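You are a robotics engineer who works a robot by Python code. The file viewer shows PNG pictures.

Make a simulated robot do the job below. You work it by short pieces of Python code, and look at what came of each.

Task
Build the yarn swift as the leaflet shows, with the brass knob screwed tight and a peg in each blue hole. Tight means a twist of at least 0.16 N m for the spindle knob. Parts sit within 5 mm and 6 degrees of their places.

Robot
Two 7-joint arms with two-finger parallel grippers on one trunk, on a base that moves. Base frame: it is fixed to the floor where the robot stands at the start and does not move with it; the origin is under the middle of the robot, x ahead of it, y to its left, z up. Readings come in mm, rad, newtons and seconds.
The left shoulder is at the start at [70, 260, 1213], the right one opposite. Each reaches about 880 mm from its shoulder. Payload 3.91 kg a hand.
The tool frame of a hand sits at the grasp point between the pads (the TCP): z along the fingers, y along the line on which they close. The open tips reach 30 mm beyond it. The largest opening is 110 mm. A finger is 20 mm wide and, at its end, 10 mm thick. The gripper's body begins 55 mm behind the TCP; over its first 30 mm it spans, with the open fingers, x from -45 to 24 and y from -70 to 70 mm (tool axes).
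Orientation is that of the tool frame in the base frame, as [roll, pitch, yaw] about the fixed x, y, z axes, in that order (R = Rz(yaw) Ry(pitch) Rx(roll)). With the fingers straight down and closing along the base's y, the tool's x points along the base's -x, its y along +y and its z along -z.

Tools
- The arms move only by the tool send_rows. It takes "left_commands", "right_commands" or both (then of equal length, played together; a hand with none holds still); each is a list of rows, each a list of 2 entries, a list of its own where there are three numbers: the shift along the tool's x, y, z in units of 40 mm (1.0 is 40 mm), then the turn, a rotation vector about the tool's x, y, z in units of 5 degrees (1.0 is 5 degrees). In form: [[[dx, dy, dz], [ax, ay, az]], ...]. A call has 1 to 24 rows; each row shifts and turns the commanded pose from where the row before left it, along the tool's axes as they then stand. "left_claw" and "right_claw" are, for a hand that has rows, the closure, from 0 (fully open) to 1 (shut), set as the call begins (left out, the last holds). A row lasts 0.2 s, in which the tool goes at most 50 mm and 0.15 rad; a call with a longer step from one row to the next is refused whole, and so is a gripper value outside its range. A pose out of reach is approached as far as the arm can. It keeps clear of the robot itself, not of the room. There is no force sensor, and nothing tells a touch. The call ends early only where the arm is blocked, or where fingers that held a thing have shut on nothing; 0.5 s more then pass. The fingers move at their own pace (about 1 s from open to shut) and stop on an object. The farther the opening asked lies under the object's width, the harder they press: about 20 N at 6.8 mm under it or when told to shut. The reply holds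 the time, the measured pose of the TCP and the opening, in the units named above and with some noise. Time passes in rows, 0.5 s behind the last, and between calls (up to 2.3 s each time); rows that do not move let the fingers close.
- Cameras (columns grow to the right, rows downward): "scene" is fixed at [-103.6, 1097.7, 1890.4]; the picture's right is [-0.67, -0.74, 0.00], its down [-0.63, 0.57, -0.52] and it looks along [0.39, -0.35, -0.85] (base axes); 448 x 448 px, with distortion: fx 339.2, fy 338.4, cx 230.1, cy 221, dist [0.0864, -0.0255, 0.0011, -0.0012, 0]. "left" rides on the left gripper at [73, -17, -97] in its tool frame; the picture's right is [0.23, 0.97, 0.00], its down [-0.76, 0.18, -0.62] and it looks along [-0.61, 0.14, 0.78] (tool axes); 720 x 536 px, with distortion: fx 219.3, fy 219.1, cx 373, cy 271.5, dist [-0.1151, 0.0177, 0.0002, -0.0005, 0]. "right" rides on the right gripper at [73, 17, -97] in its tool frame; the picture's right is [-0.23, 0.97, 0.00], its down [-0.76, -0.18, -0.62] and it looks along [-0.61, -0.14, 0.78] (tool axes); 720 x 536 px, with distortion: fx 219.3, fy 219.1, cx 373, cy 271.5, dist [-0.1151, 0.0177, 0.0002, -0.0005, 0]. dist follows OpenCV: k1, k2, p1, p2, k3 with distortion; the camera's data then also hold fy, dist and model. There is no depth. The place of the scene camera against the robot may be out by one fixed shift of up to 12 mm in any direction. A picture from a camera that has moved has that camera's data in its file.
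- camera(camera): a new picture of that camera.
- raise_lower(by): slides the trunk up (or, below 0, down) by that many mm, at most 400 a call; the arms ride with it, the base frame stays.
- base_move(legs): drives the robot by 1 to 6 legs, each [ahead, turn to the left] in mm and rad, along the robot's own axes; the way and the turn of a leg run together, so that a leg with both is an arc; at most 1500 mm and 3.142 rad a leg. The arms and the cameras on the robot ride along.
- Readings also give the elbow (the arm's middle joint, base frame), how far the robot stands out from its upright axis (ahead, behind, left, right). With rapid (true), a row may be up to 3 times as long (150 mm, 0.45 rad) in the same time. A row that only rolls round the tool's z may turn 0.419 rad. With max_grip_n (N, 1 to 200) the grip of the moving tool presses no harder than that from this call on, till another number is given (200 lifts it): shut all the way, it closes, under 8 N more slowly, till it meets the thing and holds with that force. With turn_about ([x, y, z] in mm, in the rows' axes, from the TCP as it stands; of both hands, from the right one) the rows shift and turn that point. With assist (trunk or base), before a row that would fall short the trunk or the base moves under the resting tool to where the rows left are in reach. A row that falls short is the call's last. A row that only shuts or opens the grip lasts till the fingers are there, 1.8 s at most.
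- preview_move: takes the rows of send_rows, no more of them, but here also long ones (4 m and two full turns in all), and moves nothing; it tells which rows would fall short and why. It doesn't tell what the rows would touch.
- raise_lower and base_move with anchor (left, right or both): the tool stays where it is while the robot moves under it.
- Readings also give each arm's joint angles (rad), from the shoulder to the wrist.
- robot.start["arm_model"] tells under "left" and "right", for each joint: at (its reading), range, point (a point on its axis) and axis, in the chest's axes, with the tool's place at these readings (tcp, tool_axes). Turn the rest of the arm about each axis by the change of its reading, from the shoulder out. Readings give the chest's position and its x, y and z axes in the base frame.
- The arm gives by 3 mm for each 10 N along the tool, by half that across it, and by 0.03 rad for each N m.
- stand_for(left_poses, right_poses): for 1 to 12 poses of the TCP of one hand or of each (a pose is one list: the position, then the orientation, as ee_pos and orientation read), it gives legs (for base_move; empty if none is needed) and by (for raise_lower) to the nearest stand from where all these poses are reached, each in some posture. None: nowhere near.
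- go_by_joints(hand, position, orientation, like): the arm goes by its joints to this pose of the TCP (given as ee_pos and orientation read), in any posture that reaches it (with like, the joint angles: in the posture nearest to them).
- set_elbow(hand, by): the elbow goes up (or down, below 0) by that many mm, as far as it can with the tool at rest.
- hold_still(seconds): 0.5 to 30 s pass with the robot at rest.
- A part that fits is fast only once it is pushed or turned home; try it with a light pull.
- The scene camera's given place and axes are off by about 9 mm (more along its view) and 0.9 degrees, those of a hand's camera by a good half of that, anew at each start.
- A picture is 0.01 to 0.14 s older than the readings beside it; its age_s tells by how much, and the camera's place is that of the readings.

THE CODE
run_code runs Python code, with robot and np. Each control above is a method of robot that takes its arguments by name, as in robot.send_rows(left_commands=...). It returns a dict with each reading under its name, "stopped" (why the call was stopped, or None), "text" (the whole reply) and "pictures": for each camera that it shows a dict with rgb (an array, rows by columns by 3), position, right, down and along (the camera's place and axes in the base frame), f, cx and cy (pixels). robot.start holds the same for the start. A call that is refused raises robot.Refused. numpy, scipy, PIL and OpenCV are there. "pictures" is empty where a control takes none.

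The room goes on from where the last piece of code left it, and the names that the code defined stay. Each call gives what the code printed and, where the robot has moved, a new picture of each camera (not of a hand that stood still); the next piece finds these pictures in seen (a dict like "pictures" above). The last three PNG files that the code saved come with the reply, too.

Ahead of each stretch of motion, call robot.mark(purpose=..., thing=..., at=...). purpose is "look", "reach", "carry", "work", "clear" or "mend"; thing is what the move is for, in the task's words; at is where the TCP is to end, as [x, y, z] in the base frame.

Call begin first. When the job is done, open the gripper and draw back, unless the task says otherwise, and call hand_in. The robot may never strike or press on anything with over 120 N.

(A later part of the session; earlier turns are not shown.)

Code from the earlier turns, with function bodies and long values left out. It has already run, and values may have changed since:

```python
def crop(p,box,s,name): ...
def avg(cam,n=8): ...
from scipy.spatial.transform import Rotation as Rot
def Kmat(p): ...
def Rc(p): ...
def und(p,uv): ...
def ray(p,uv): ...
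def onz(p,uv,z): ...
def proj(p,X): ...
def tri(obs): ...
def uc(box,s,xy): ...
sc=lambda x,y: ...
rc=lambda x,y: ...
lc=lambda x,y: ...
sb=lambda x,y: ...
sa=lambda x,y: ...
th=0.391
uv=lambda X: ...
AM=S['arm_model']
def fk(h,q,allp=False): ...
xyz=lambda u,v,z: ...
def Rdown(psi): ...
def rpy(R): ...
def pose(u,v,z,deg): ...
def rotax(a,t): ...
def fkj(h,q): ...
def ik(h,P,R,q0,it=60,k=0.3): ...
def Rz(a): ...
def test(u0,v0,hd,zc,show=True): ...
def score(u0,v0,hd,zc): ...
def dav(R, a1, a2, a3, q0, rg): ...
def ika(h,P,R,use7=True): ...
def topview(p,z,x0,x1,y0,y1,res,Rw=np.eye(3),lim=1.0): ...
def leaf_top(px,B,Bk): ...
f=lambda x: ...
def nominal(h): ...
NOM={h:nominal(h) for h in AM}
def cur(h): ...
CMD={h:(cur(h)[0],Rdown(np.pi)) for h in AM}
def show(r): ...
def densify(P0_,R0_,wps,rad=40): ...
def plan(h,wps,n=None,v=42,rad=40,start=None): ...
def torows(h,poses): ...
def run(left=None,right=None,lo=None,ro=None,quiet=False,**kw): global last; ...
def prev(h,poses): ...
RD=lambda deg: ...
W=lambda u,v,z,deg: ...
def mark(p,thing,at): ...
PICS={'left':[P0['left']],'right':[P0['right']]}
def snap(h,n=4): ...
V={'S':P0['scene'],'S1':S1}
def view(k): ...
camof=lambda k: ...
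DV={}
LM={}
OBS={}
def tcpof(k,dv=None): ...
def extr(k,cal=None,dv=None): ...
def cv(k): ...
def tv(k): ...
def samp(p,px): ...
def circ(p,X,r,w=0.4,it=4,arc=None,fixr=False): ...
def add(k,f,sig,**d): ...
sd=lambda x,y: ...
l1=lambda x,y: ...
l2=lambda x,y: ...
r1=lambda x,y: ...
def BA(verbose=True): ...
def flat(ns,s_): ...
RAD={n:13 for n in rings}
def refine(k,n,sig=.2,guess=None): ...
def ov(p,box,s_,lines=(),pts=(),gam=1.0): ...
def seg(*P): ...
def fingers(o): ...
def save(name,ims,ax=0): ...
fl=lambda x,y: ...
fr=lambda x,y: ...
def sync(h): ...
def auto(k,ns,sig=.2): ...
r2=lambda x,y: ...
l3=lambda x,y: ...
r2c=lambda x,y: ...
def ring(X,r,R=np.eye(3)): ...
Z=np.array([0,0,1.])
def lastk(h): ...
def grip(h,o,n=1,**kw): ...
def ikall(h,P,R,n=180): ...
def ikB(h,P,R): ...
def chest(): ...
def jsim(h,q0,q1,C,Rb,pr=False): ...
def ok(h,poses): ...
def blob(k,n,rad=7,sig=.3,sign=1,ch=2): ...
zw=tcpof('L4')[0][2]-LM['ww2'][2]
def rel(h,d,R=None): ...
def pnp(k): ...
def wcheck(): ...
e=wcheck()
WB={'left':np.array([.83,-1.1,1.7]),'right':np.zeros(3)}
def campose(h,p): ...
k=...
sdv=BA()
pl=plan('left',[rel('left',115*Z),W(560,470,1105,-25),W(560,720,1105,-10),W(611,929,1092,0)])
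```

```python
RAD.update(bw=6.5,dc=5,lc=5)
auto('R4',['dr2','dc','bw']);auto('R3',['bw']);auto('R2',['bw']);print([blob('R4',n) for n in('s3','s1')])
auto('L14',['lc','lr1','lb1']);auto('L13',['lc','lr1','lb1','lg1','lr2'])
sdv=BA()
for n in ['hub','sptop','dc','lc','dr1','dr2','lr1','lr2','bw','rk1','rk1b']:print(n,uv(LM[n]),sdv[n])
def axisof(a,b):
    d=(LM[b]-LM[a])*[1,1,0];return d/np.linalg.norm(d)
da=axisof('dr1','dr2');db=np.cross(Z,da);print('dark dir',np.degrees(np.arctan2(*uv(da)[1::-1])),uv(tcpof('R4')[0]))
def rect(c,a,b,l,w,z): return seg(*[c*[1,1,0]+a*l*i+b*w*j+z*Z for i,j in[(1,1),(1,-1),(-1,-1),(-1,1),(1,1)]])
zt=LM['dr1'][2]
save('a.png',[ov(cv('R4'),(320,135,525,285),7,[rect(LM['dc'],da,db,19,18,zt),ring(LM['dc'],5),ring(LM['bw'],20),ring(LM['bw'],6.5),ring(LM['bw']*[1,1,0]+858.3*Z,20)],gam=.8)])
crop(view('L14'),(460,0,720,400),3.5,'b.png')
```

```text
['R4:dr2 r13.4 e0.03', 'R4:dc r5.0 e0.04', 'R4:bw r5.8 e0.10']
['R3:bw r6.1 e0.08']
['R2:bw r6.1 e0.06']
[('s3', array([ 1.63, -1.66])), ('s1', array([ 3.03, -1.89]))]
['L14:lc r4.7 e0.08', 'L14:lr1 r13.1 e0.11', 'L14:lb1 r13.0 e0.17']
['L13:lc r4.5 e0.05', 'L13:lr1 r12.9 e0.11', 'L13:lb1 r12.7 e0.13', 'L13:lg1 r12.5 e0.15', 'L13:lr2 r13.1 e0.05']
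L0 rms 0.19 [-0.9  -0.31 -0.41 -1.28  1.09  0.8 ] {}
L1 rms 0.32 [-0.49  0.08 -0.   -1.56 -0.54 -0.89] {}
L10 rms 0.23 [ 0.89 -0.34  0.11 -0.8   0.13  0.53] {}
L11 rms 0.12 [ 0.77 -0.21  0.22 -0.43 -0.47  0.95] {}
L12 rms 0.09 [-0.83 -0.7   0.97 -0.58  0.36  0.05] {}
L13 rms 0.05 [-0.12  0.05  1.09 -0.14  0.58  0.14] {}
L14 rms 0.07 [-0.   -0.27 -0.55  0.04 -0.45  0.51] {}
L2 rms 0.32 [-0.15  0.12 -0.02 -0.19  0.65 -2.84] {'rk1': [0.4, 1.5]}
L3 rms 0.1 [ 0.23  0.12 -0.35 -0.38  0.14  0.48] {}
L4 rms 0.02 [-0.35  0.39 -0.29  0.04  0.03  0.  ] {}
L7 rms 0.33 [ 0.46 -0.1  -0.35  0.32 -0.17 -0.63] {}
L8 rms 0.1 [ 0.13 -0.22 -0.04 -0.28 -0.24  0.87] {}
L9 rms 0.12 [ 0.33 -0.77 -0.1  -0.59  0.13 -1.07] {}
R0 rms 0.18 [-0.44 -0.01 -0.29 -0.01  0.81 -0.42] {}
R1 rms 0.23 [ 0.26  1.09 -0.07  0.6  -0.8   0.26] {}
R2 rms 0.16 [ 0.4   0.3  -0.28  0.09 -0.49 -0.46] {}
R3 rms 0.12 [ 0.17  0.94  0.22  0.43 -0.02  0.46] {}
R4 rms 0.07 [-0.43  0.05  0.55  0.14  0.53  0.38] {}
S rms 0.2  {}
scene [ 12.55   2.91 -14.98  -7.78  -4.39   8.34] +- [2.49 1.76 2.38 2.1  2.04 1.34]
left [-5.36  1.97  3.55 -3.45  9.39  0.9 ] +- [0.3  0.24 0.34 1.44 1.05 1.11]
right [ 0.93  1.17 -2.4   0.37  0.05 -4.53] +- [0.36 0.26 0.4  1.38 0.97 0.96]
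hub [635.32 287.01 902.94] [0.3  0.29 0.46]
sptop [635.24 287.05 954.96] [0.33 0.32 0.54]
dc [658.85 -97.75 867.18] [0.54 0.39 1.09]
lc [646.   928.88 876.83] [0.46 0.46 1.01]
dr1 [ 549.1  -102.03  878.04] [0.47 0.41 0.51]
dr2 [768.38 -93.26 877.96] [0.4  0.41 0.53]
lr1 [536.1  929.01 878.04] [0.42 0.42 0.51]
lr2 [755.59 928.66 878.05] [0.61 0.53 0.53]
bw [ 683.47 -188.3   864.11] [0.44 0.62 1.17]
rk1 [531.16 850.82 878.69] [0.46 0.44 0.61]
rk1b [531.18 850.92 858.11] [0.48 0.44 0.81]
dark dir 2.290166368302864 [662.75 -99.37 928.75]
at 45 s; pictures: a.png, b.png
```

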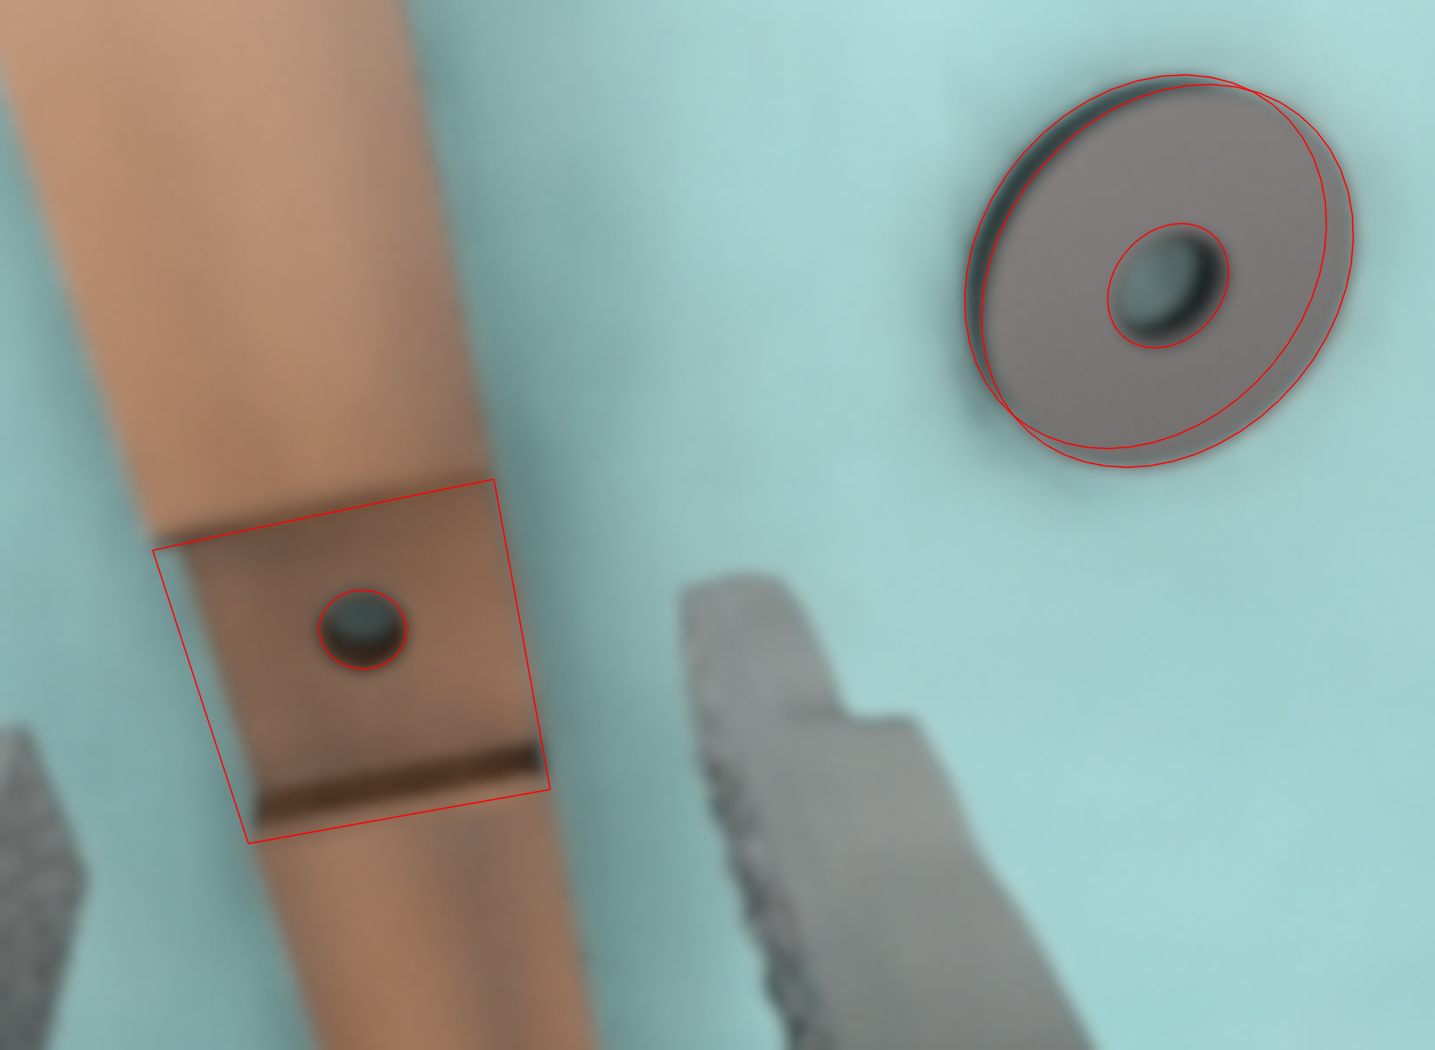

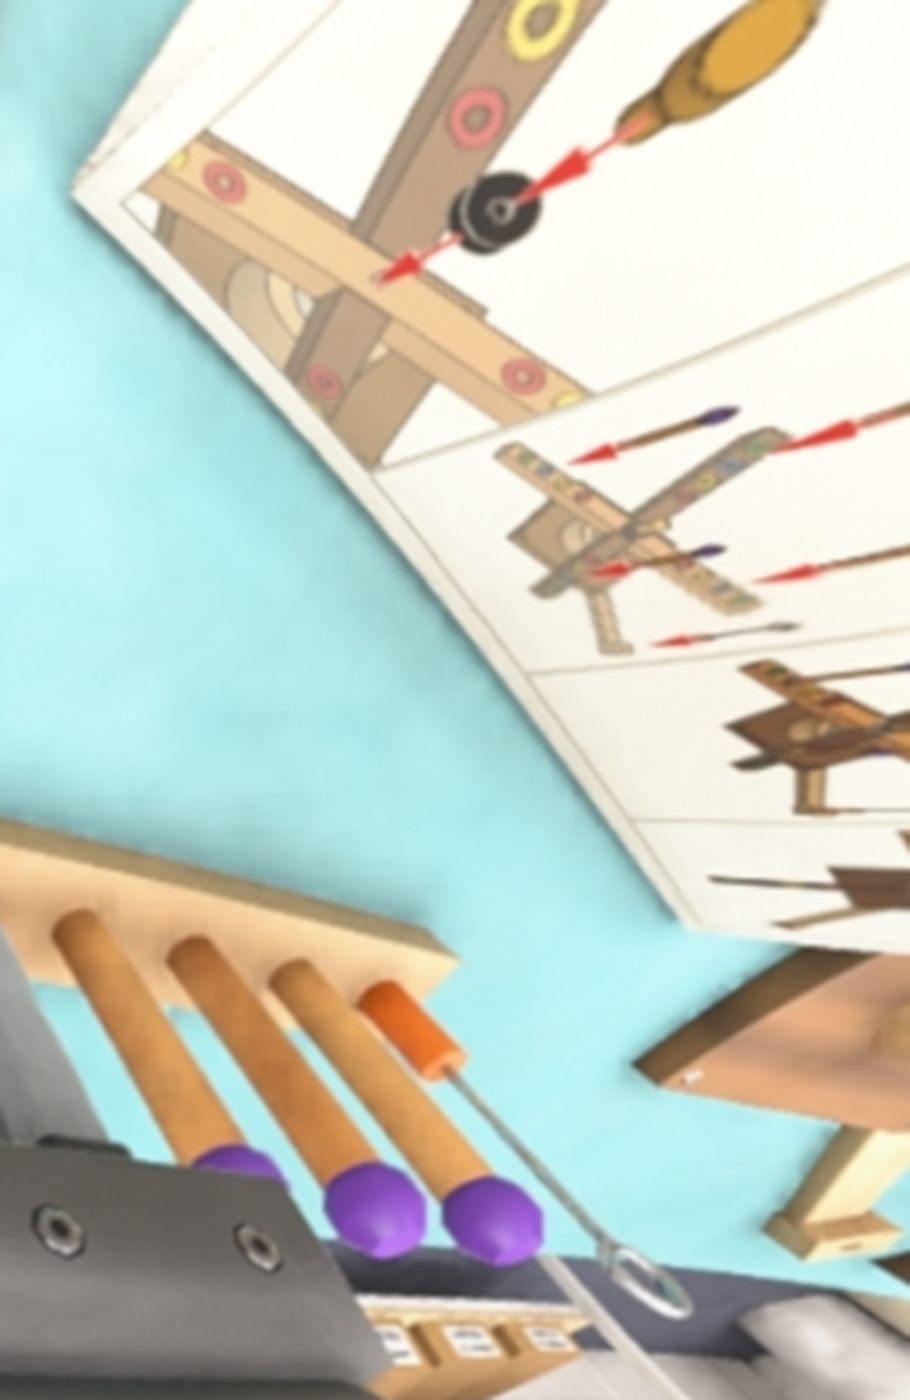

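```python
def goto(h,P,R=None):
    # commanded pose that should bring the measured tool to P,R
    p,r_=tcpof(lastk(h));c,cr=view(lastk(h))['cmd']
    return (c+np.array(P)-p,cr if R is None else R@r_.T@cr)
for h in AM: sync(h);view(lastk(h))['cmd']=CMD[h]
G=LM['dc']*[1,1,0]+890*Z;Rg=RD(2.3)
mark('reach','dark arm',G)
pl=plan('right',[goto('right',G+18*Z,Rg),goto('right',G,Rg)],v=14,rad=8)
if ok('right',pl):
    r=run(right=pl);snap('right');k=lastk('right');auto(k,['dr2','dc','bw']);print(blob(k,'s3'));pnp(k)
    P,R=tcpof(k);print('hole in tool',R.T@(LM['dc']-P),R.T@da)
```

```text
every row is in reach
t 46.6 stopped None
left uv [610.48 930.46 995.4 ] psi -0.23 zax [ -0.11   0.09 -57.3 ] open 69.5 q [ 1.78  1.12 -2.25  1.05 -1.19  0.32 -1.53] cmd [612.01 929.34 995.03]
right uv [658.79 -97.43 890.7 ] psi 2.29 zax [  0.29  -0.02 -57.3 ] open 62.6 q [ 1.52  0.48 -2.17  1.15 -0.97  0.2  -0.96] cmd [658.85 -97.75 890.  ]
right pic 5 cam-derived [658.79 -97.13 890.04] psi 2.17 [  0.28  -0.   -57.3 ]
['R5:dr2 r14.1 e0.38', 'R5:dc r5.0 e0.05', 'R5:bw r5.6 e0.26']
('s3', array([-15.81,  -3.85]))
pnp R5 [  1.25   1.47   1.85  20.89   0.57 -12.53] res 59.55 tcp [660.51 -96.25 891.89]
hole in tool [-2.02  1.93 24.66] [ 1.   -0.01  0.01]
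at 47 s; pictures: scene, right
```

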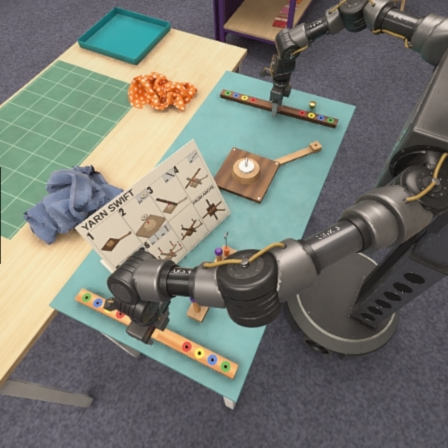

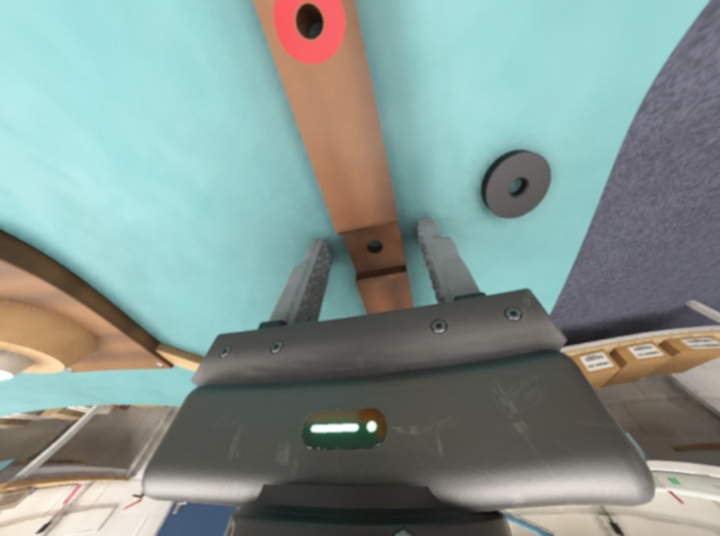

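```python
OBS.pop(('R5','s3'));OBS.pop(('R5','dr2'));DV.pop('R5')
X,rr,e=circ(cv('R5'),LM['dr2'],13.4,w=.25,arc=np.linspace(-65,-245,40)-0+0*np.degrees(th)+0,it=4);print(uv(X),rr,e)
OBS[('R5','dr2')]=(proj(cv('R5'),X)[0],.4);pnp('R5');P,R=tcpof('R5');Hd=R.T@(LM['dc']-P);Hr=R.T@(LM['dr2']-P);print(Hd,Hr)
def dcheck():
    k=lastk('right');a=circ(tv(k),Hd,5);b=circ(tv(k),Hr,13.4,w=.3,arc=np.linspace(90,270,40));print('hole',a,'red',b);return a[0],b[0]
dcheck()
r=grip('right',0);snap('right');dcheck()
if 31<r['right_opening']<38:
    SP=LM['sptop']*[1,1,0]
    mark('carry','dark arm',SP+945*Z)
    pl=plan('right',[rel('right',120*Z),(SP+xyz(0,-50,1005),RD(2.2))],v=34,rad=45)
    if ok('right',pl):
        r=run(right=pl);snap('right');dcheck()
```

```text
[767.46 -94.44 877.96] 13.430849038284334 0.025069048877482736
pnp R5 [ 0.42  1.24  0.23 -0.08 -0.25  0.87] res 0.38 tcp [659.65 -96.15 890.27]
[-0.98  1.56 23.09] [108.7    1.33  12.86]
hole (array([-1.  ,  1.58, 23.09]), np.float64(5.050227494357338), 0.0641323840510335) red (array([108.85,   1.34,  12.86]), np.float64(13.569207999758662), 0.02506097802218843)
t 47.7 stopped None
left uv [610.39 930.5  995.2 ] psi -0.23 zax [ -0.06   0.09 -57.3 ] open 69.5 q [ 1.78  1.12 -2.25  1.05 -1.19  0.32 -1.53] cmd [612.01 929.34 995.03]
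right uv [658.25 -97.42 890.7 ] psi 2.29 zax [  0.29  -0.02 -57.3 ] open 36.0 q [ 1.52  0.48 -2.17  1.15 -0.97  0.2  -0.96] cmd [658.85 -97.75 890.  ]
right pic 6 cam-derived [658.22 -97.21 890.13] psi 2.17 [  0.29  -0.   -57.3 ]
hole (array([-0.34, -0.33, 23.09]), np.float64(5.103393037477259), 0.03435180764780643) red (array([109.37,  -0.54,  12.86]), np.float64(13.545452282404582), 0.022909383535262506)
every row is in reach
t 51.2 stopped None
left uv [610.5 929.7 993.8] psi -0.23 zax [ -0.11   0.09 -57.3 ] open 69.5 q [ 1.78  1.12 -2.25  1.04 -1.18  0.32 -1.53] cmd [612.01 929.34 995.03]
right uv [ 634.61  238.55 1003.7 ] psi 2.18 zax [  0.29  -0.02 -57.3 ] open 36.0 q [ 1.67 -0.07 -1.95  1.27 -1.23  0.2  -0.35] cmd [ 635.24  237.05 1005.  ]
right pic 7 cam-derived [ 634.6   238.82 1002.08] psi 2.21 [  0.31  -0.07 -57.3 ]
hole (array([-0.37, -0.36, 23.09]), np.float64(5.058197463329933), 0.09418882961819763) red (array([109.44,  -0.5 ,  12.86]), np.float64(13.59925684415172), 0.03547186468956909)
at 51 s; pictures: scene, right
```

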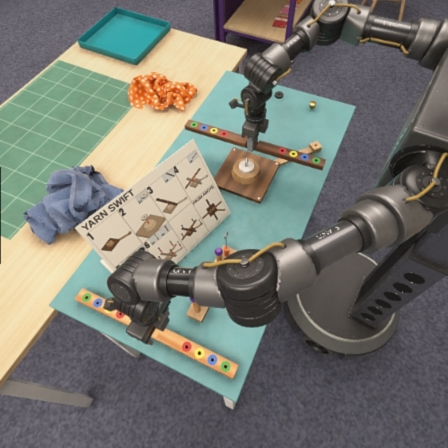

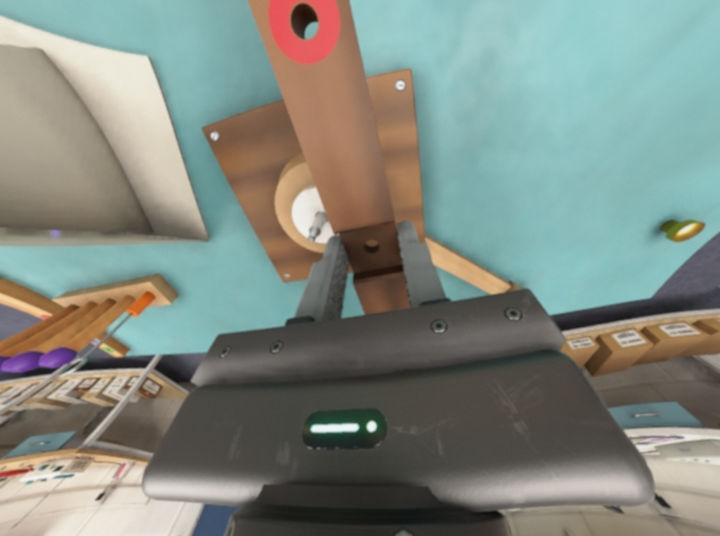

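```python
def inpic(k,X,m=8):
    p=cv(k);q=proj(p,X)[0];return (X-p['position'])@p['along']>0 and m<q[0]<720-m and m<q[1]<536-m
def loc(h,screws,circs=()):
    k=lastk(h)
    for n in screws:
        if inpic(k,LM[n]):
            b=blob(k,n)
            if np.linalg.norm(b[1])>5:print('drop',b);OBS.pop((k,n))
    if circs:auto(k,circs)
    pnp(k);return tcpof(k)
P,R=loc('right',['s2','s3','s4']);Hd2,_=dcheck();HB=Hd2+[0,0,6]
save('a.png',[ov(cv('R7'),(260,140,420,300),7,[ring(LM['hub'],48.2),ring(LM['sptop'],2.5),ring(LM['hub']+10*Z,28)])])
e=(SP-(P+R@HB))*[1,1,0];print(uv(e))
r=run(right=plan('right',[rel('right',e*.8-3*Z),rel('right',e+(991-P[2])*Z)],v=16,rad=8));snap('right');P,R=loc('right',['s1','s2','s3','s4']);e=(SP-(P+R@HB))*[1,1,0];print(uv(e))
```

```text
pnp R7 [ 0.7  -0.04  1.58  0.04  0.86 -0.77] res 3.21 tcp [ 635.23  238.52 1003.66]
hole (array([-0.37, -0.36, 23.09]), np.float64(5.058197463329933), 0.09418882961819763) red (array([109.44,  -0.5 ,  12.86]), np.float64(13.59925684415172), 0.03547186468956909)
[ 0.26 48.21 -0.  ]
t 52.6 stopped None
left uv [610.39 929.96 993.7 ] psi -0.23 zax [ -0.11   0.09 -57.3 ] open 69.5 q [ 1.78  1.12 -2.25  1.05 -1.18  0.32 -1.53] cmd [612.01 929.34 995.03]
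right uv [636.07 285.64 990.2 ] psi 2.18 zax [  0.29  -0.14 -57.3 ] open 36.0 q [ 1.63 -0.21 -1.97  1.11 -1.23  0.23 -0.36] cmd [635.49 285.25 992.34]
right pic 8 cam-derived [638.02 286.33 990.47] psi 2.27 [  0.39  -0.1  -57.3 ]
drop ('s2', array([-1.9 , 17.34]))
pnp R8 [-1.47 -1.    0.09 -1.41  1.27 -0.63] res 1.66 tcp [636.28 285.97 990.57]
[-0.81  0.81 -0.  ]
at 53 s; pictures: scene, right, a.png
```

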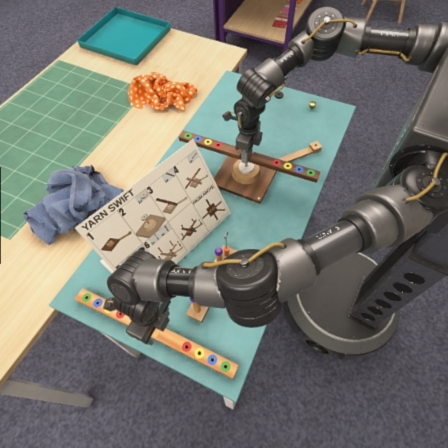

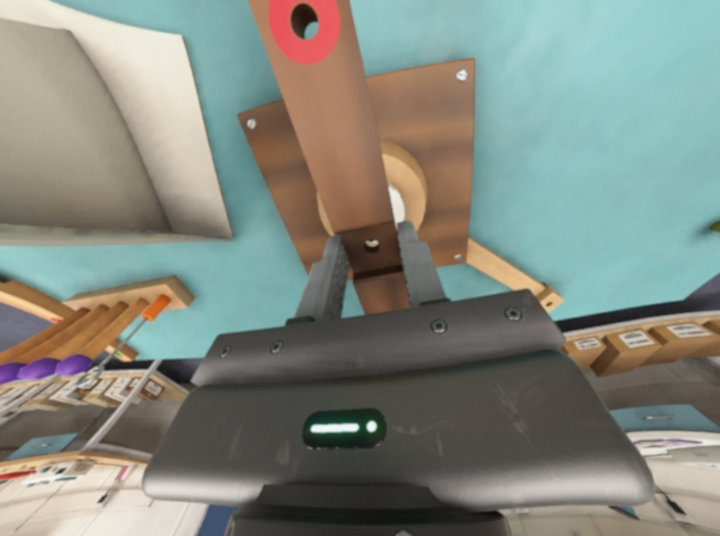

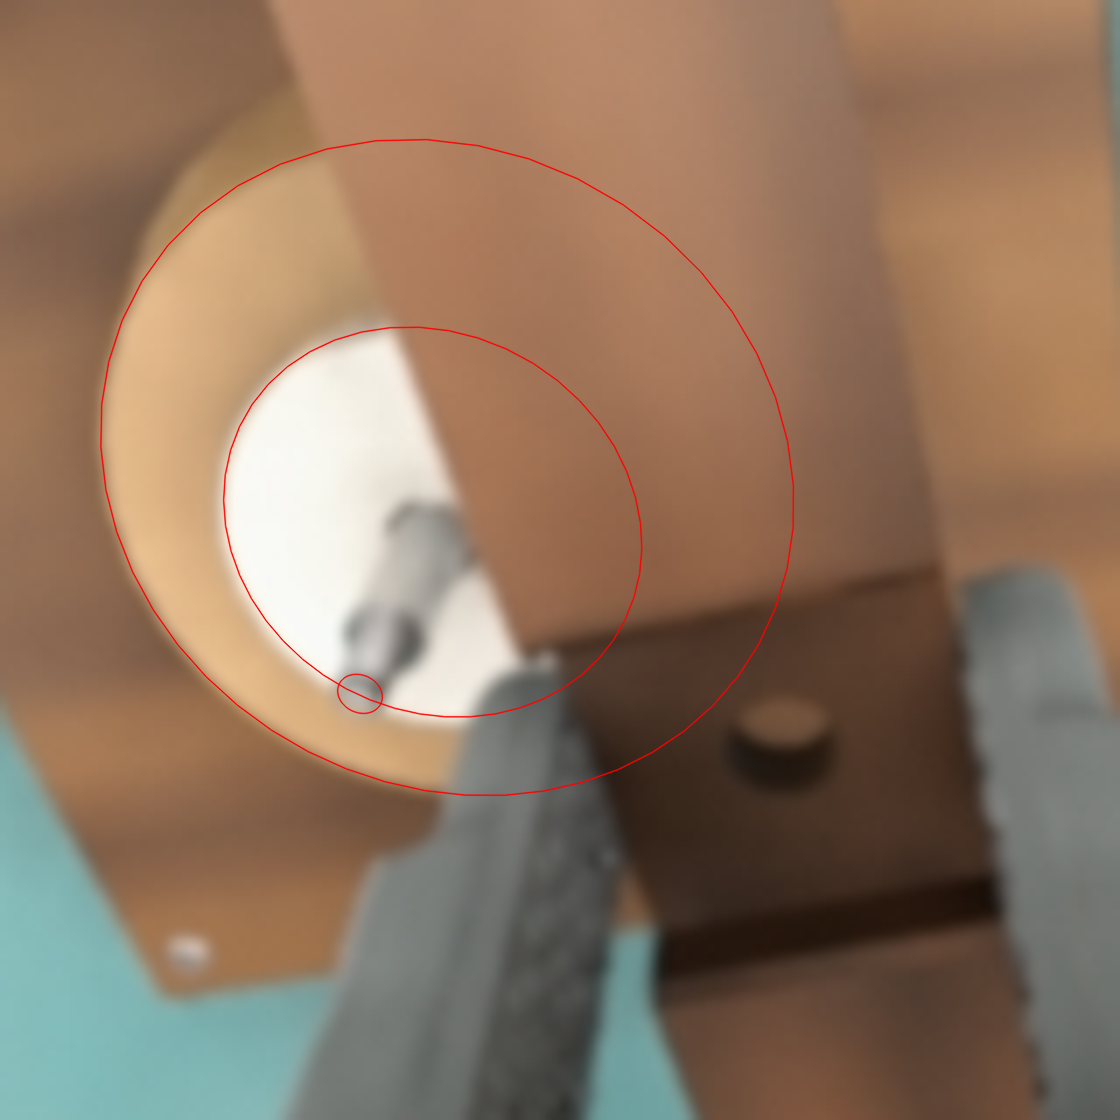

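```python
r=run(right=plan('right',[rel('right',e-3*Z),rel('right',e+(974.5-P[2])*Z)],v=7,rad=1),quiet=True);snap('right');P,R=loc('right',['s1','s3','s4']);e=(SP-(P+R@HB))*[1,1,0];print(uv(e));dcheck()
ims=[ov(cv(lastk('right')),(330,210,420,310),8,[ring(LM['sptop'],2.5)],gam=.7)]
if np.linalg.norm(e)<1.3:
    r=run(right=plan('right',[rel('right',e*.8-2*Z),rel('right',e*.8+(943-P[2])*Z)],v=7,rad=1));snap('right');P,R=loc('right',['s1','s3','s4']);e=(SP-(P+R@HB))*[1,1,0];print(uv(e));dcheck()
    ims.append(ov(cv(lastk('right')),(330,210,420,310),8,[ring(LM['sptop'],2.5)],gam=.7))
save('a.png',ims,1)
```

```text
right pic 9 cam-derived [636.6  285.64 976.46] psi 2.15 [  0.34  -0.03 -57.3 ]
pnp R9 [-0.05  0.05 -0.63 -0.87  0.69  0.69] res 1.13 tcp [636.57 285.71 975.82]
[-1.1   1.03 -0.  ]
hole (array([-0.67, -1.14, 23.09]), np.float64(3.4023328077170643), 0.2512408274442075) red (array([109.51,  -0.5 ,  12.86]), np.float64(13.664865477194887), 0.04535446272993937)
at 54 s; pictures: scene, right, a.png
```

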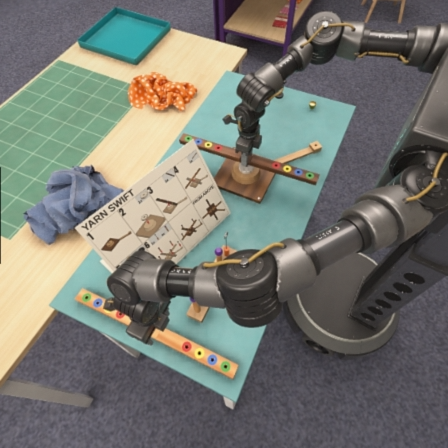

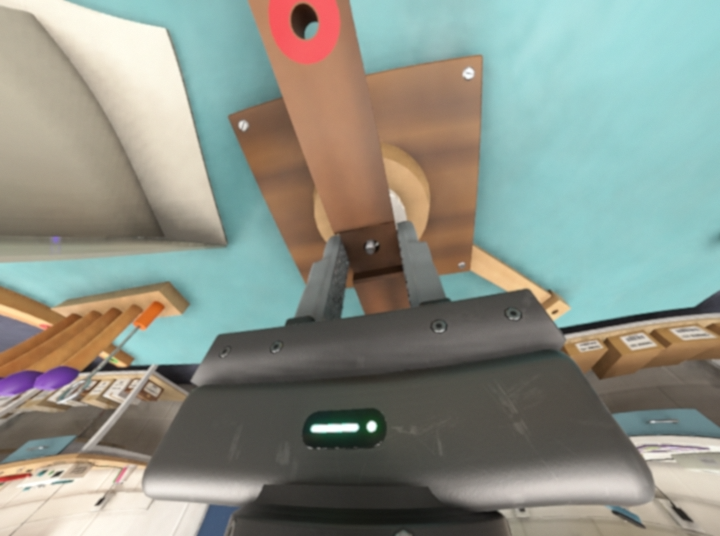

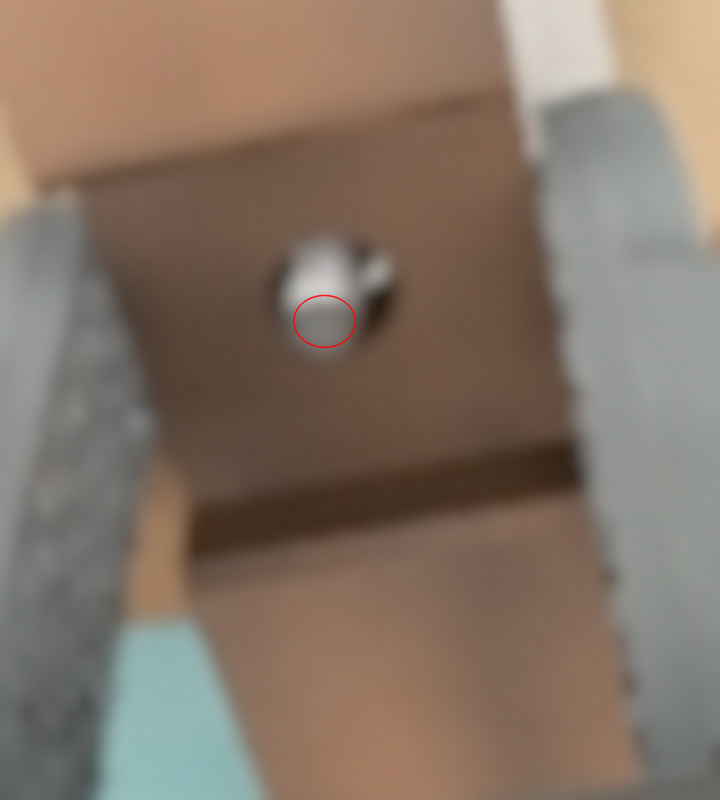

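```python
e=xyz(-1.6,1.1,0)
r=run(right=[rel('right',e-1*Z),rel('right',e-4*Z),rel('right',e-9*Z),rel('right',e-12*Z)],quiet=True);snap('right');P,R=loc('right',['s1','s3','s4']);e=(SP-(P+R@HB))*[1,1,0];print(uv(e),uv(CMD['right'][0]));dcheck()
ims=[ov(cv(lastk('right')),(330,210,420,310),8,[ring(LM['sptop'],2.5)],gam=.7)]
if np.linalg.norm(e)<1.3 and P[2]-CMD['right'][0][2]<1.5:
    r=run(right=plan('right',[rel('right',e*.5+(943-P[2])*Z)],v=7));snap('right');P,R=loc('right',['s1','s3','s4']);e=(SP-(P+R@HB))*[1,1,0];print(uv(e));dcheck()
    ims.append(ov(cv(lastk('right')),(330,210,420,310),8,[ring(LM['sptop'],2.5)],gam=.7))
save('a.png',ims,1)
```

```text
right pic 10 cam-derived [635.24 288.03 962.5 ] psi 2.22 [  0.32   0.03 -57.3 ]
pnp R10 [ 0.54 -1.21 -0.15 -1.7   0.36 -0.89] res 1.5 tcp [635.29 286.71 962.35]
[ 0.2   0.02 -0.  ] [633.08 287.16 964.27]
hole (array([ 0.06, -0.76, 23.09]), np.float64(3.7265032848225372), 0.18616179542042022) red (array([109.46,  -0.5 ,  12.86]), np.float64(13.61776253381379), 0.04227324251952158)
t 55.9 stopped None
left uv [609.95 930.47 994.5 ] psi -0.23 zax [ -0.06   0.09 -57.3 ] open 69.5 q [ 1.78  1.12 -2.25  1.04 -1.18  0.32 -1.53] cmd [612.01 929.34 995.03]
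right uv [636.   288.37 946.8 ] psi 2.35 zax [  0.52  -0.01 -57.3 ] open 36.0 q [ 1.55 -0.23 -2.01  1.04 -1.18  0.19 -0.39] cmd [633.18 287.17 944.92]
right pic 11 cam-derived [634.85 287.06 947.78] psi 2.26 [  0.58   0.05 -57.3 ]
pnp R11 [ 0.24 -0.17 -0.29 -0.87  0.63  0.06] res 0.82 tcp [635.01 286.81 947.49]
[ 0.34 -0.11 -0.  ]
hole (array([-1.06, -0.3 , 23.09]), np.float64(6.1827796186139885), 0.3353459858354211) red (array([109.48,  -0.48,  12.86]), np.float64(13.627821431932574), 0.032456857884017865)
at 56 s; pictures: scene, right, a.png
```

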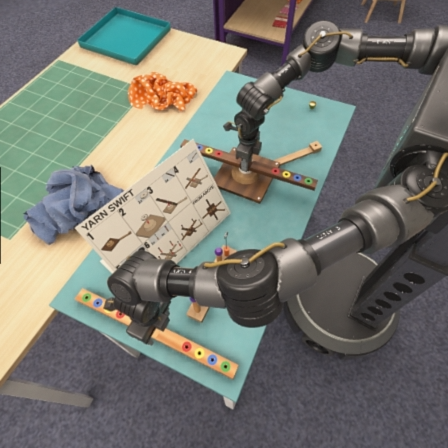

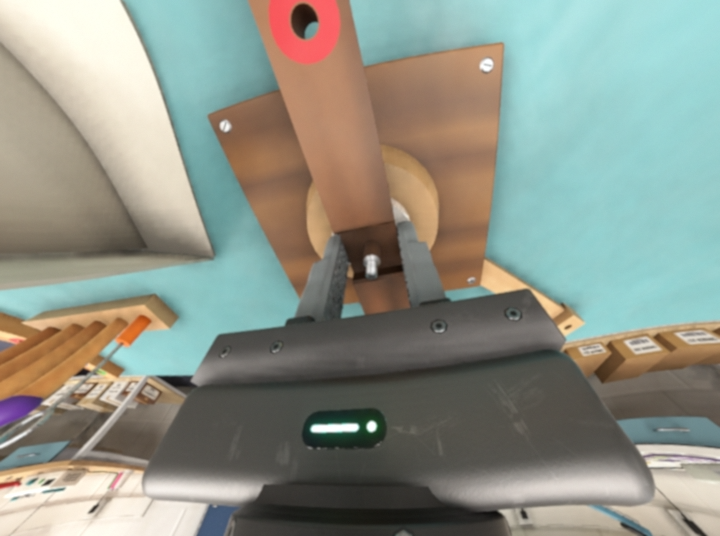

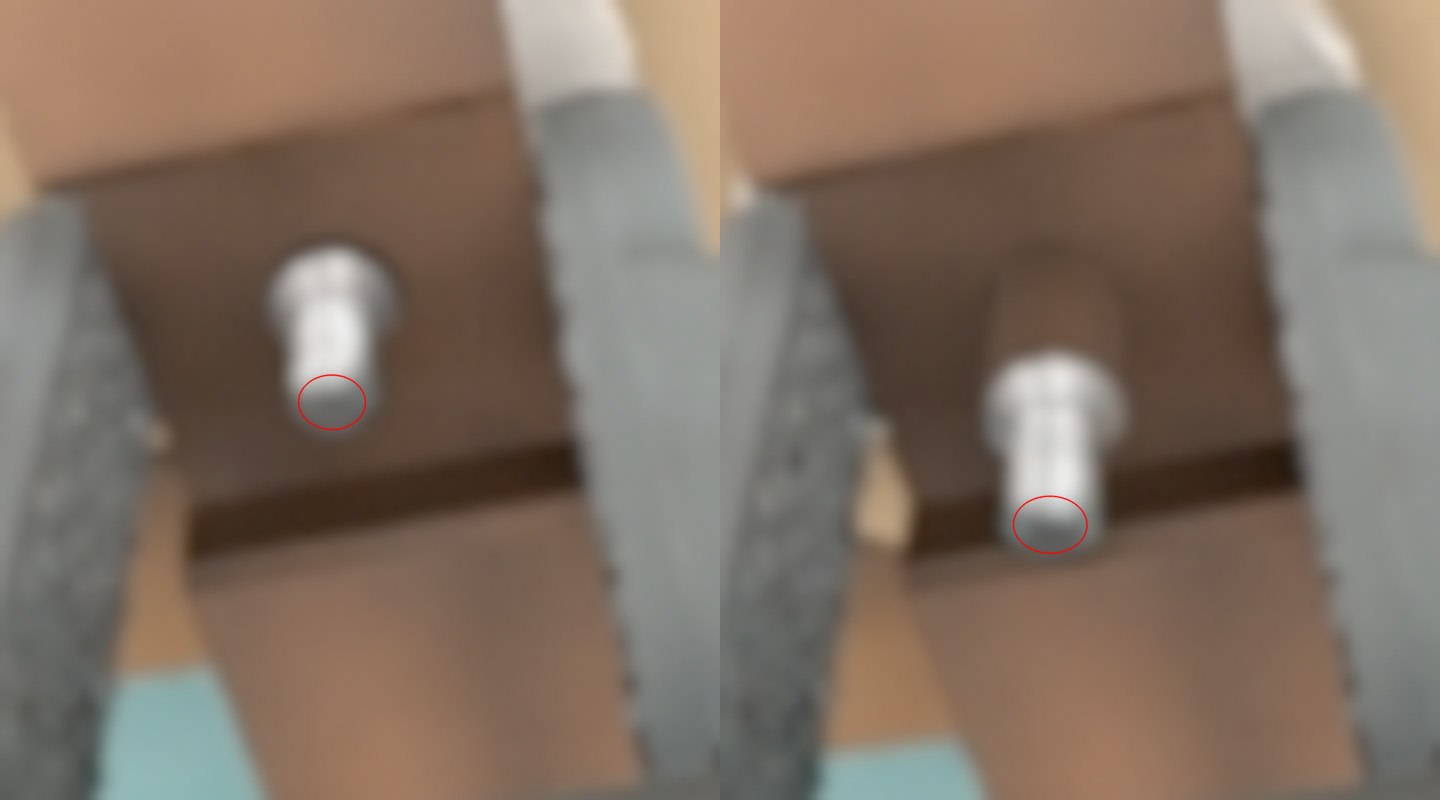

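```python
mark('clear','dark arm',xyz(640,230,1020))
r=run(right=[rel('right',2*Z),rel('right',3*Z)],ro=62,quiet=True);snap('right');P,R=loc('right',['s1','s3','s4'])
X,rr,e=circ(cv(lastk('right')),SP+RD(2.3)[:,0]*110+935*Z,13.4,w=.25,arc=np.linspace(-65,-245,40));print(uv(X-SP),rr,e)
Gl=xyz(611.5,928.9,892);mark('reach','light arm',Gl)
pr=plan('right',[rel('right',75*Z),W(670,-100,1020,55),W(683.5,-188.3,985,70)],rad=25)
pl=plan('left',[(Gl+25*Z,RD(-.1)),(Gl,RD(-.1))],n=len(pr)-3,rad=10)
if ok('right',pr) and ok('left',pl):
    r=run(left=pl,right=pr);snap('left');snap('right');print(r['chest position'])
    k=lastk('left');auto(k,['lc']);pnp(k);P,R=tcpof(k);print(R.T@(LM['lc']-P))
```

```text
right pic 12 cam-derived [636.06 285.9  945.17] psi 2.16 [  0.33  -0.06 -57.3 ]
pnp R12 [-0.46  0.38  0.54 -1.27  1.03 -1.2 ] res 4.9 tcp [635.77 286.43 945.71]
[109.21   4.13 935.  ] 13.474171939418829 0.016702743114117347
every row is in reach
every row is in reach
t 61.0 stopped None
left uv [609.7 928.3 892. ] psi 0.11 zax [  0.23   0.09 -57.3 ] open 69.5 q [ 1.45  1.05 -2.16  0.91 -0.95  0.35 -1.48] cmd [611.5 928.9 892. ]
right uv [ 684.77 -187.64  983.9 ] psi 69.56 zax [  0.17  -0.13 -57.3 ] open 61.6 q [ 1.68  0.53 -2.25  0.95 -1.09  0.43 -2.38] cmd [ 683.5 -188.3  985. ]
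left pic 15 cam-derived [610.43 928.76 892.24] psi 0.31 [  0.24   0.21 -57.3 ]
right pic 13 cam-derived [ 685.13 -187.58  985.5 ] psi 69.6 [  0.39  -0.07 -57.3 ]
[-34.3, 302.6, 1312.8]
['L15:lc r5.2 e0.05']
pnp L15 [ 1.24 -0.6  -0.08 -0.04 -0.05 -0.14] res 0.2 tcp [611.34 927.73 892.15]
[34.6  -0.91 15.48]
at 61 s; pictures: scene, right, left
```

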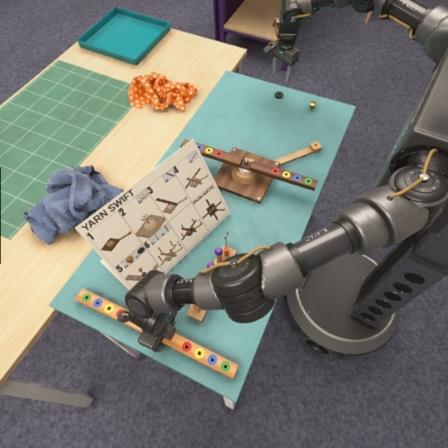

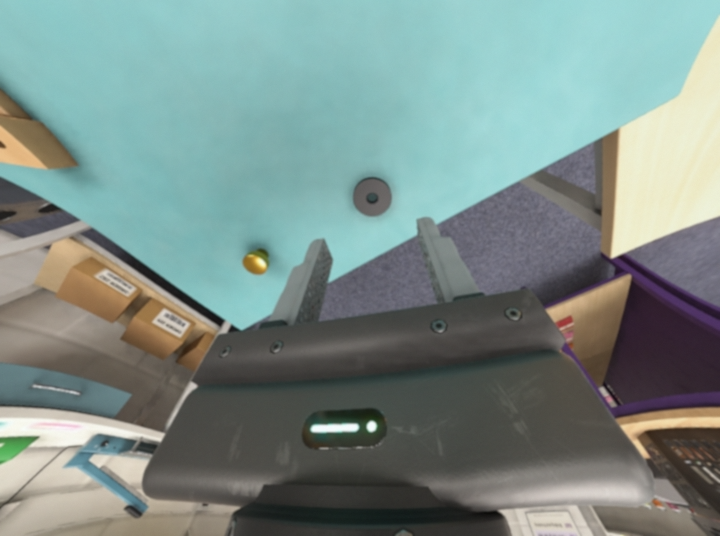

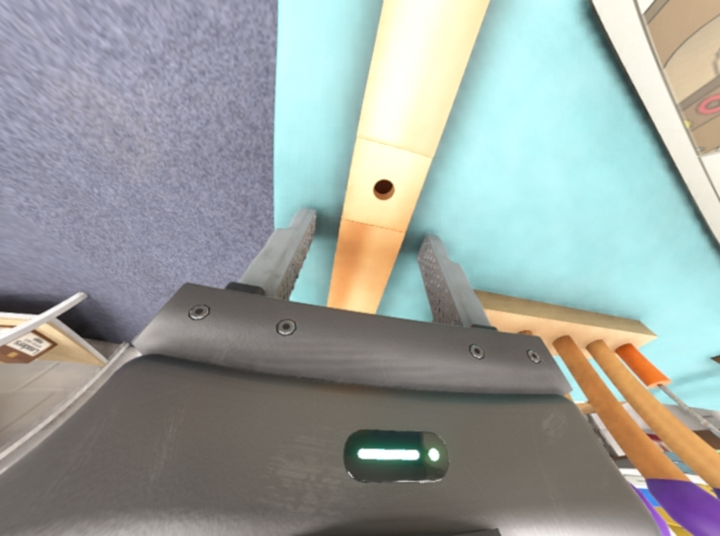

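```python
LF={'BR':tri([(cv('S'),sa(993,530)),(cv('L0'),lc(82,654)),(cv('L1'),l1(1007,229)),(cv('L7'),l1(1127,425))]),'BL':tri([(cv('S'),sa(441,1045)),(cv('L2'),l2(909,510)),(cv('R1'),r1(1364,491))]),'TL':tri([(cv('S'),sa(58,617)),(cv('R1'),r1(1518,831))])}
for n in LF:print(n,uv(LF[n][0]),LF[n][1]);LF[n]=LF[n][0]
LF['TR']=LF['BR']+LF['TL']-LF['BL'];print(uv(LF['TR']))
g=np.linspace(0,1,60);OB=np.array([LF['BR']+a*(LF['BL']-LF['BR'])+b*(LF['TL']-LF['BL']) for a in g for b in g])
PG=np.array([xyz(556+a,v+b,z) for v,zt_ in[(627,1018),(677,1004),(727,1004),(777,1004),(827,1004)] for z in np.linspace(880,zt_,14) for a,b in[(-12,0),(12,0),(0,12),(0,-12)]])
def boxd(pts,P,R,lo,hi):
    Y=(pts-P)@R;return np.linalg.norm(np.maximum(np.maximum(np.array(lo)-Y,Y-np.array(hi)),0),axis=1).min()
HAND=[([-45,-70,-200],[30,70,-55]),([0,-45,-150],[100,45,-80]),([-12,-55,-55],[12,55,30])]
handd=lambda pts,P,R:min(boxd(pts,P,R,*b) for b in HAND)
Hl=R.T@(LM['lc']*[1,1,0]+877.6*Z-P);print(Hl)
Rl=RD(92.2);Tl=SP-Rl[:,0]*34.6+1010*Z
wl=[W(611,929,1076,0),W(605,810,1080,33),W(605,600,1082,65),W(625,360,1078,88),(Tl+25*Z,Rl),(Tl,Rl)]
pl=plan('left',wl,v=36,rad=30);print(len(pl))
print(np.array([[boxd(OB,*p,[-226,-18,14],[295,18,34]),boxd(PG,*p,[-226,-18,14],[295,18,34]),handd(OB,*p),handd(PG,*p)] for p in pl]).T.round())
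ok('left',pl)
def lcheck():
    k=lastk('left');a=circ(tv(k),Hl,5);print('hole',a);return a[0]
lcheck();r=grip('left',0);snap('left');lcheck()
```

```text
BR [616.63 468.12 861.67] [0.8, 1.0, 1.2, 0.5]
BL [737.3  868.43 865.84] [0.4, 0.5, 0.1]
TL [ 882.42  823.9  1122.79] [1.0, 1.0]
[ 761.75  423.58 1118.62]
[34.6  -0.91 14.7 ]
28
[[ 43.  48.  54.  60.  66.  72.  73.  74.  75.  76.  76.  69.  65.  64.  67.  74.  83.  88.  92.  83.  73.  67.  64.  59.  52.  45.  36.  30.]
 [ 72.  72.  72.  72.  72.  69.  50.  40.  41.  41.  42.  42.  32.  29.  29.  33.  44.  54.  63.  68.  69.  66.  59.  51.  51.  70.  83.  86.]
 [ 87. 101. 120. 138. 156. 170. 166. 163. 159. 152. 144. 134. 124. 114. 105.  96.  87.  76.  65.  53.  43.  45.  65.  82.  86.  93.  99.  98.]
 [ 23.  22.  31.  56.  56.  64.  59.  59.  56.  51.  46.  48.  47.  47.  47.  34.  34.  45.  76. 112. 150. 175. 197. 219. 240. 265. 276. 276.]]
every row is in reach
hole (array([34.81, -1.05, 14.7 ]), np.float64(5.107860044427012), 0.05083724015513624)
t 62.0 stopped None
left uv [610.76 929.81 891.2 ] psi 0.23 zax [  0.23   0.09 -57.3 ] open 35.7 q [ 1.45  1.05 -2.16  0.91 -0.95  0.35 -1.49] cmd [611.5 928.9 892. ]
right uv [ 685.07 -187.43  983.6 ] psi 69.96 zax [  0.32  -0.06 -57.3 ] open 61.6 q [ 1.68  0.53 -2.25  0.95 -1.09  0.43 -2.39] cmd [ 683.5 -188.3  985. ]
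left pic 16 cam-derived [611.19 929.13 891.89] psi 0.27 [  0.21   0.14 -57.3 ]
hole (array([34.2 ,  0.26, 14.7 ]), np.float64(5.192470107853193), 0.052436739389122966)
at 62 s; pictures: scene, left
```

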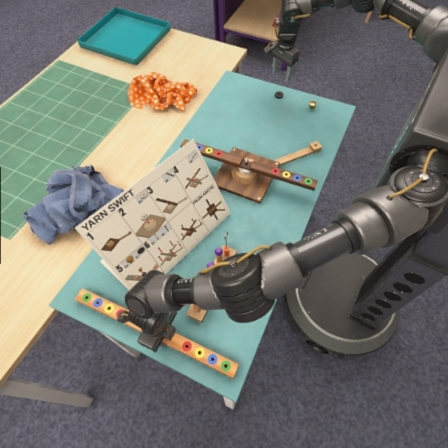

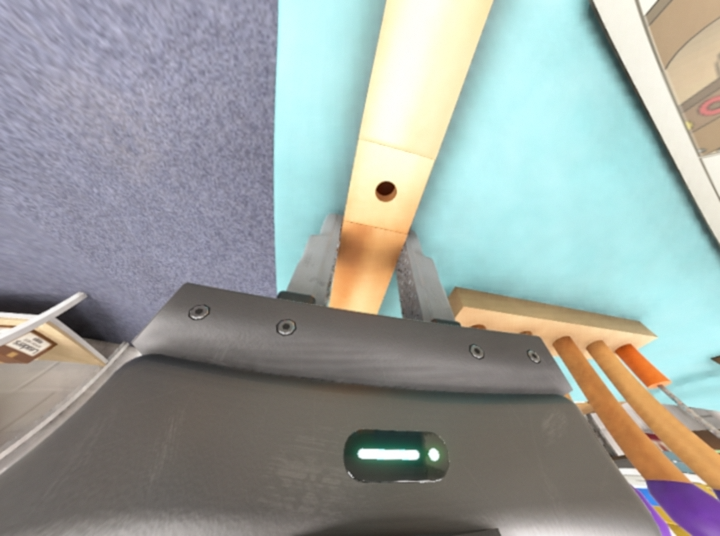

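```python
mark('carry','light arm',Tl-60*Z)
r=run(left=plan('left',[W(611.5,929,1000,-.1)],v=30));snap('left');lcheck()
Sx=avg('scene',6);V['S2']=Sx;P,R=tcpof(lastk('left'))
for x in(-230,-190,190,230):
    X0=P+R@[34.2+x,0,14.7];X,rr,e=circ(cv('S2'),X0,13);print(x,uv(X-X0),rr,e)
def edges(p,z,xs,ys=(-18,18)):
    out=[]
    for x in xs:
        row=[]
        for y in ys:
            yy=np.linspace(y-4,y+4,41);g=np.linalg.norm(np.diff(np.mean([samp(p,proj(p,np.c_[np.full(41,x+dx),yy,np.full(41,z)])) for dx in range(-4,5)],0),axis=0),axis=1);g=np.maximum(g-.5*g.max(),0);row.append((g*(yy[1:]+yy[:-1])/2).sum()/g.sum())
        out.append(row)
    return np.array(out).T
for k in('L16','L17'):print(edges(tv(k),14.7,[-70,-40,20,60,90,115]))
```

```text
t 64.2 stopped None
left uv [611.17 928.45 998.9 ] psi 0.29 zax [  0.06   0.21 -57.3 ] open 35.7 q [ 1.75  1.14 -2.15  1.04 -1.24  0.27 -1.55] cmd [ 611.5  929.  1000. ]
right uv [ 684.8  -186.78  983.9 ] psi 70.07 zax [  0.21  -0.2  -57.3 ] open 61.6 q [ 1.68  0.53 -2.25  0.95 -1.09  0.43 -2.39] cmd [ 683.5 -188.3  985. ]
left pic 17 cam-derived [611.55 928.63 999.3 ] psi 0.21 [  0.2    0.16 -57.3 ]
hole (array([35.23, -0.13, 14.7 ]), np.float64(4.409007349489997), 0.21359698643355607)
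-230 [ 1.19 -0.5   0.  ] 12.75281919347665 0.17943494021489403
-190 [ 1.29 -0.02  0.  ] 13.118003075660333 0.1505813722559406
190 [ 0.21 -0.37  0.  ] 13.0216360746709 0.19286687881171716
230 [ 0.22 -0.83  0.  ] 12.697626032242605 0.3088346256178731
[[-18.95 -18.59 -17.96 -17.79 -17.65 -21.03]
 [ 19.18  18.3   18.21  18.52  18.6   16.71]]
[[-17.24 -19.   -17.86 -17.78 -17.66 -21.21]
 [ 19.2   18.14  18.25  18.51  18.59  17.31]]
at 64 s; pictures: scene, left
```

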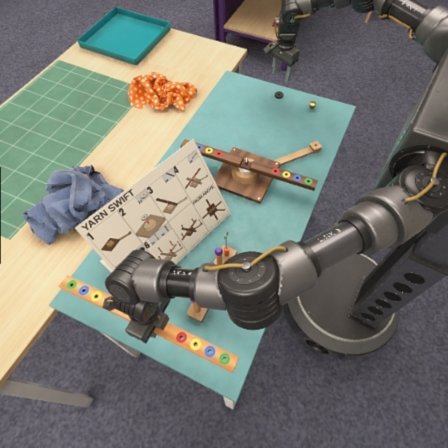

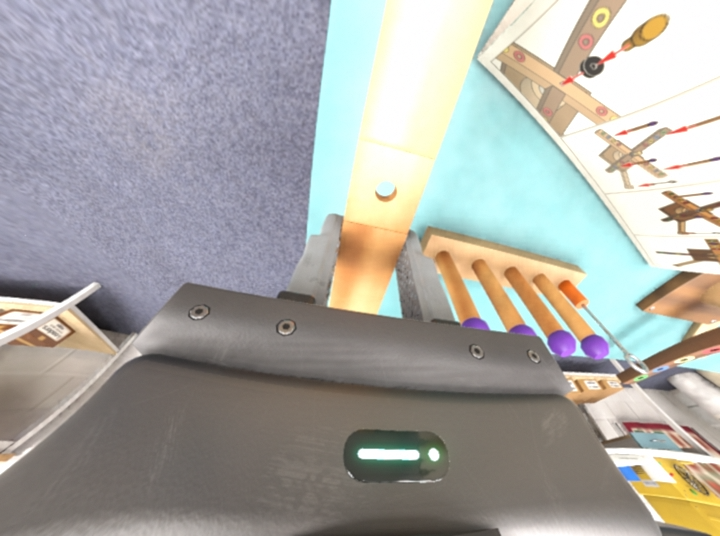

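```python
Hl=np.array([34.2,.26,14.7]);Rl=RD(92.4);Tl=SP-Rl[:,0]*34.2+1008*Z
wl=[W(611,929,1080,0),W(605,810,1082,33),W(600,600,1082,67),W(620,360,1072,90),(Tl+25*Z,Rl),(Tl,Rl)]
pl=plan('left',wl,n=24,rad=30);print(np.abs(np.array(torows('left',pl))).max((0,2)))
cl=np.array([[boxd(OB,*p,[-226,-18,14],[295,18,34]),boxd(PG,*p,[-226,-18,14],[295,18,34]),handd(OB,*p),handd(PG,*p)] for p in pl]);print(cl.min(0),boxd(OB,Tl-60*Z,Rl,[-226,-18,14],[295,18,34]))
if cl.min()>22 and ok('left',pl):
    r=run(left=pl);snap('left');P,R=loc('left',['s1','s2','s3','s4']);k=lastk('left');print(edges(tv(k),14.7,[20,60,90]))
    def darkdir(k,xs=(-230,-190,-110,110,190,230)):
        E=[]
        for x in xs:
            X0=SP+RD(2.2)[:,0]*x+934.8*Z
            if inpic(k,X0,20):
                X,rr,e=circ(cv(k),X0,13.2);print(x,uv(X-X0),round(rr,1),round(e,2))
                if e<.3 and abs(rr-13.3)<1:E.append(uv(X)[:2])
        E=np.array(E);c=np.polyfit(E[:,0]-uv(SP)[0],E[:,1],1);print('dark angle',np.degrees(c[0]),c[1]);return np.degrees(c[0])
    darkdir(k);print(uv(SP-(P+R@Hl)))
```

```text
[0.92 1.29]
[29.42 30.   44.42 33.84] 0.12097405051915751
every row is in reach
t 70.3 stopped None
left uv [ 638.    251.75 1007.1 ] psi 92.42 zax [  0.2    0.07 -57.3 ] open 35.7 q [ 1.71 -0.07 -2.02  1.3  -1.16  0.25  1.52] cmd [ 636.67  252.88 1008.  ]
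right uv [ 684.81 -187.01  983.7 ] psi 70.07 zax [  0.23  -0.14 -57.3 ] open 61.6 q [ 1.68  0.52 -2.25  0.95 -1.08  0.43 -2.39] cmd [ 683.5 -188.3  985. ]
left pic 18 cam-derived [ 637.76  252.26 1006.72] psi 92.52 [  0.31   0.15 -57.3 ]
pnp L18 [-0.82  0.   -0.8  -0.05  0.01  0.47] res 1.08 tcp [ 637.01  252.58 1005.92]
[[-17.69 -17.68 -17.52]
 [ 18.25  18.51  18.52]]
-190 [ 1.29 -0.05  0.  ] 13.5 0.07
-110 [ 0.52 -0.06  0.  ] 13.4 0.06
110 [-0.49 -0.27  0.  ] 13.5 0.06
190 [-0.47 -0.2   0.  ] 13.7 0.08
230 [-0.4  -0.22  0.  ] 13.5 0.08
dark angle 2.1828672152537156 286.89862416065324
[  -0.59    0.25 -991.3 ]
at 70 s; pictures: scene, left
```

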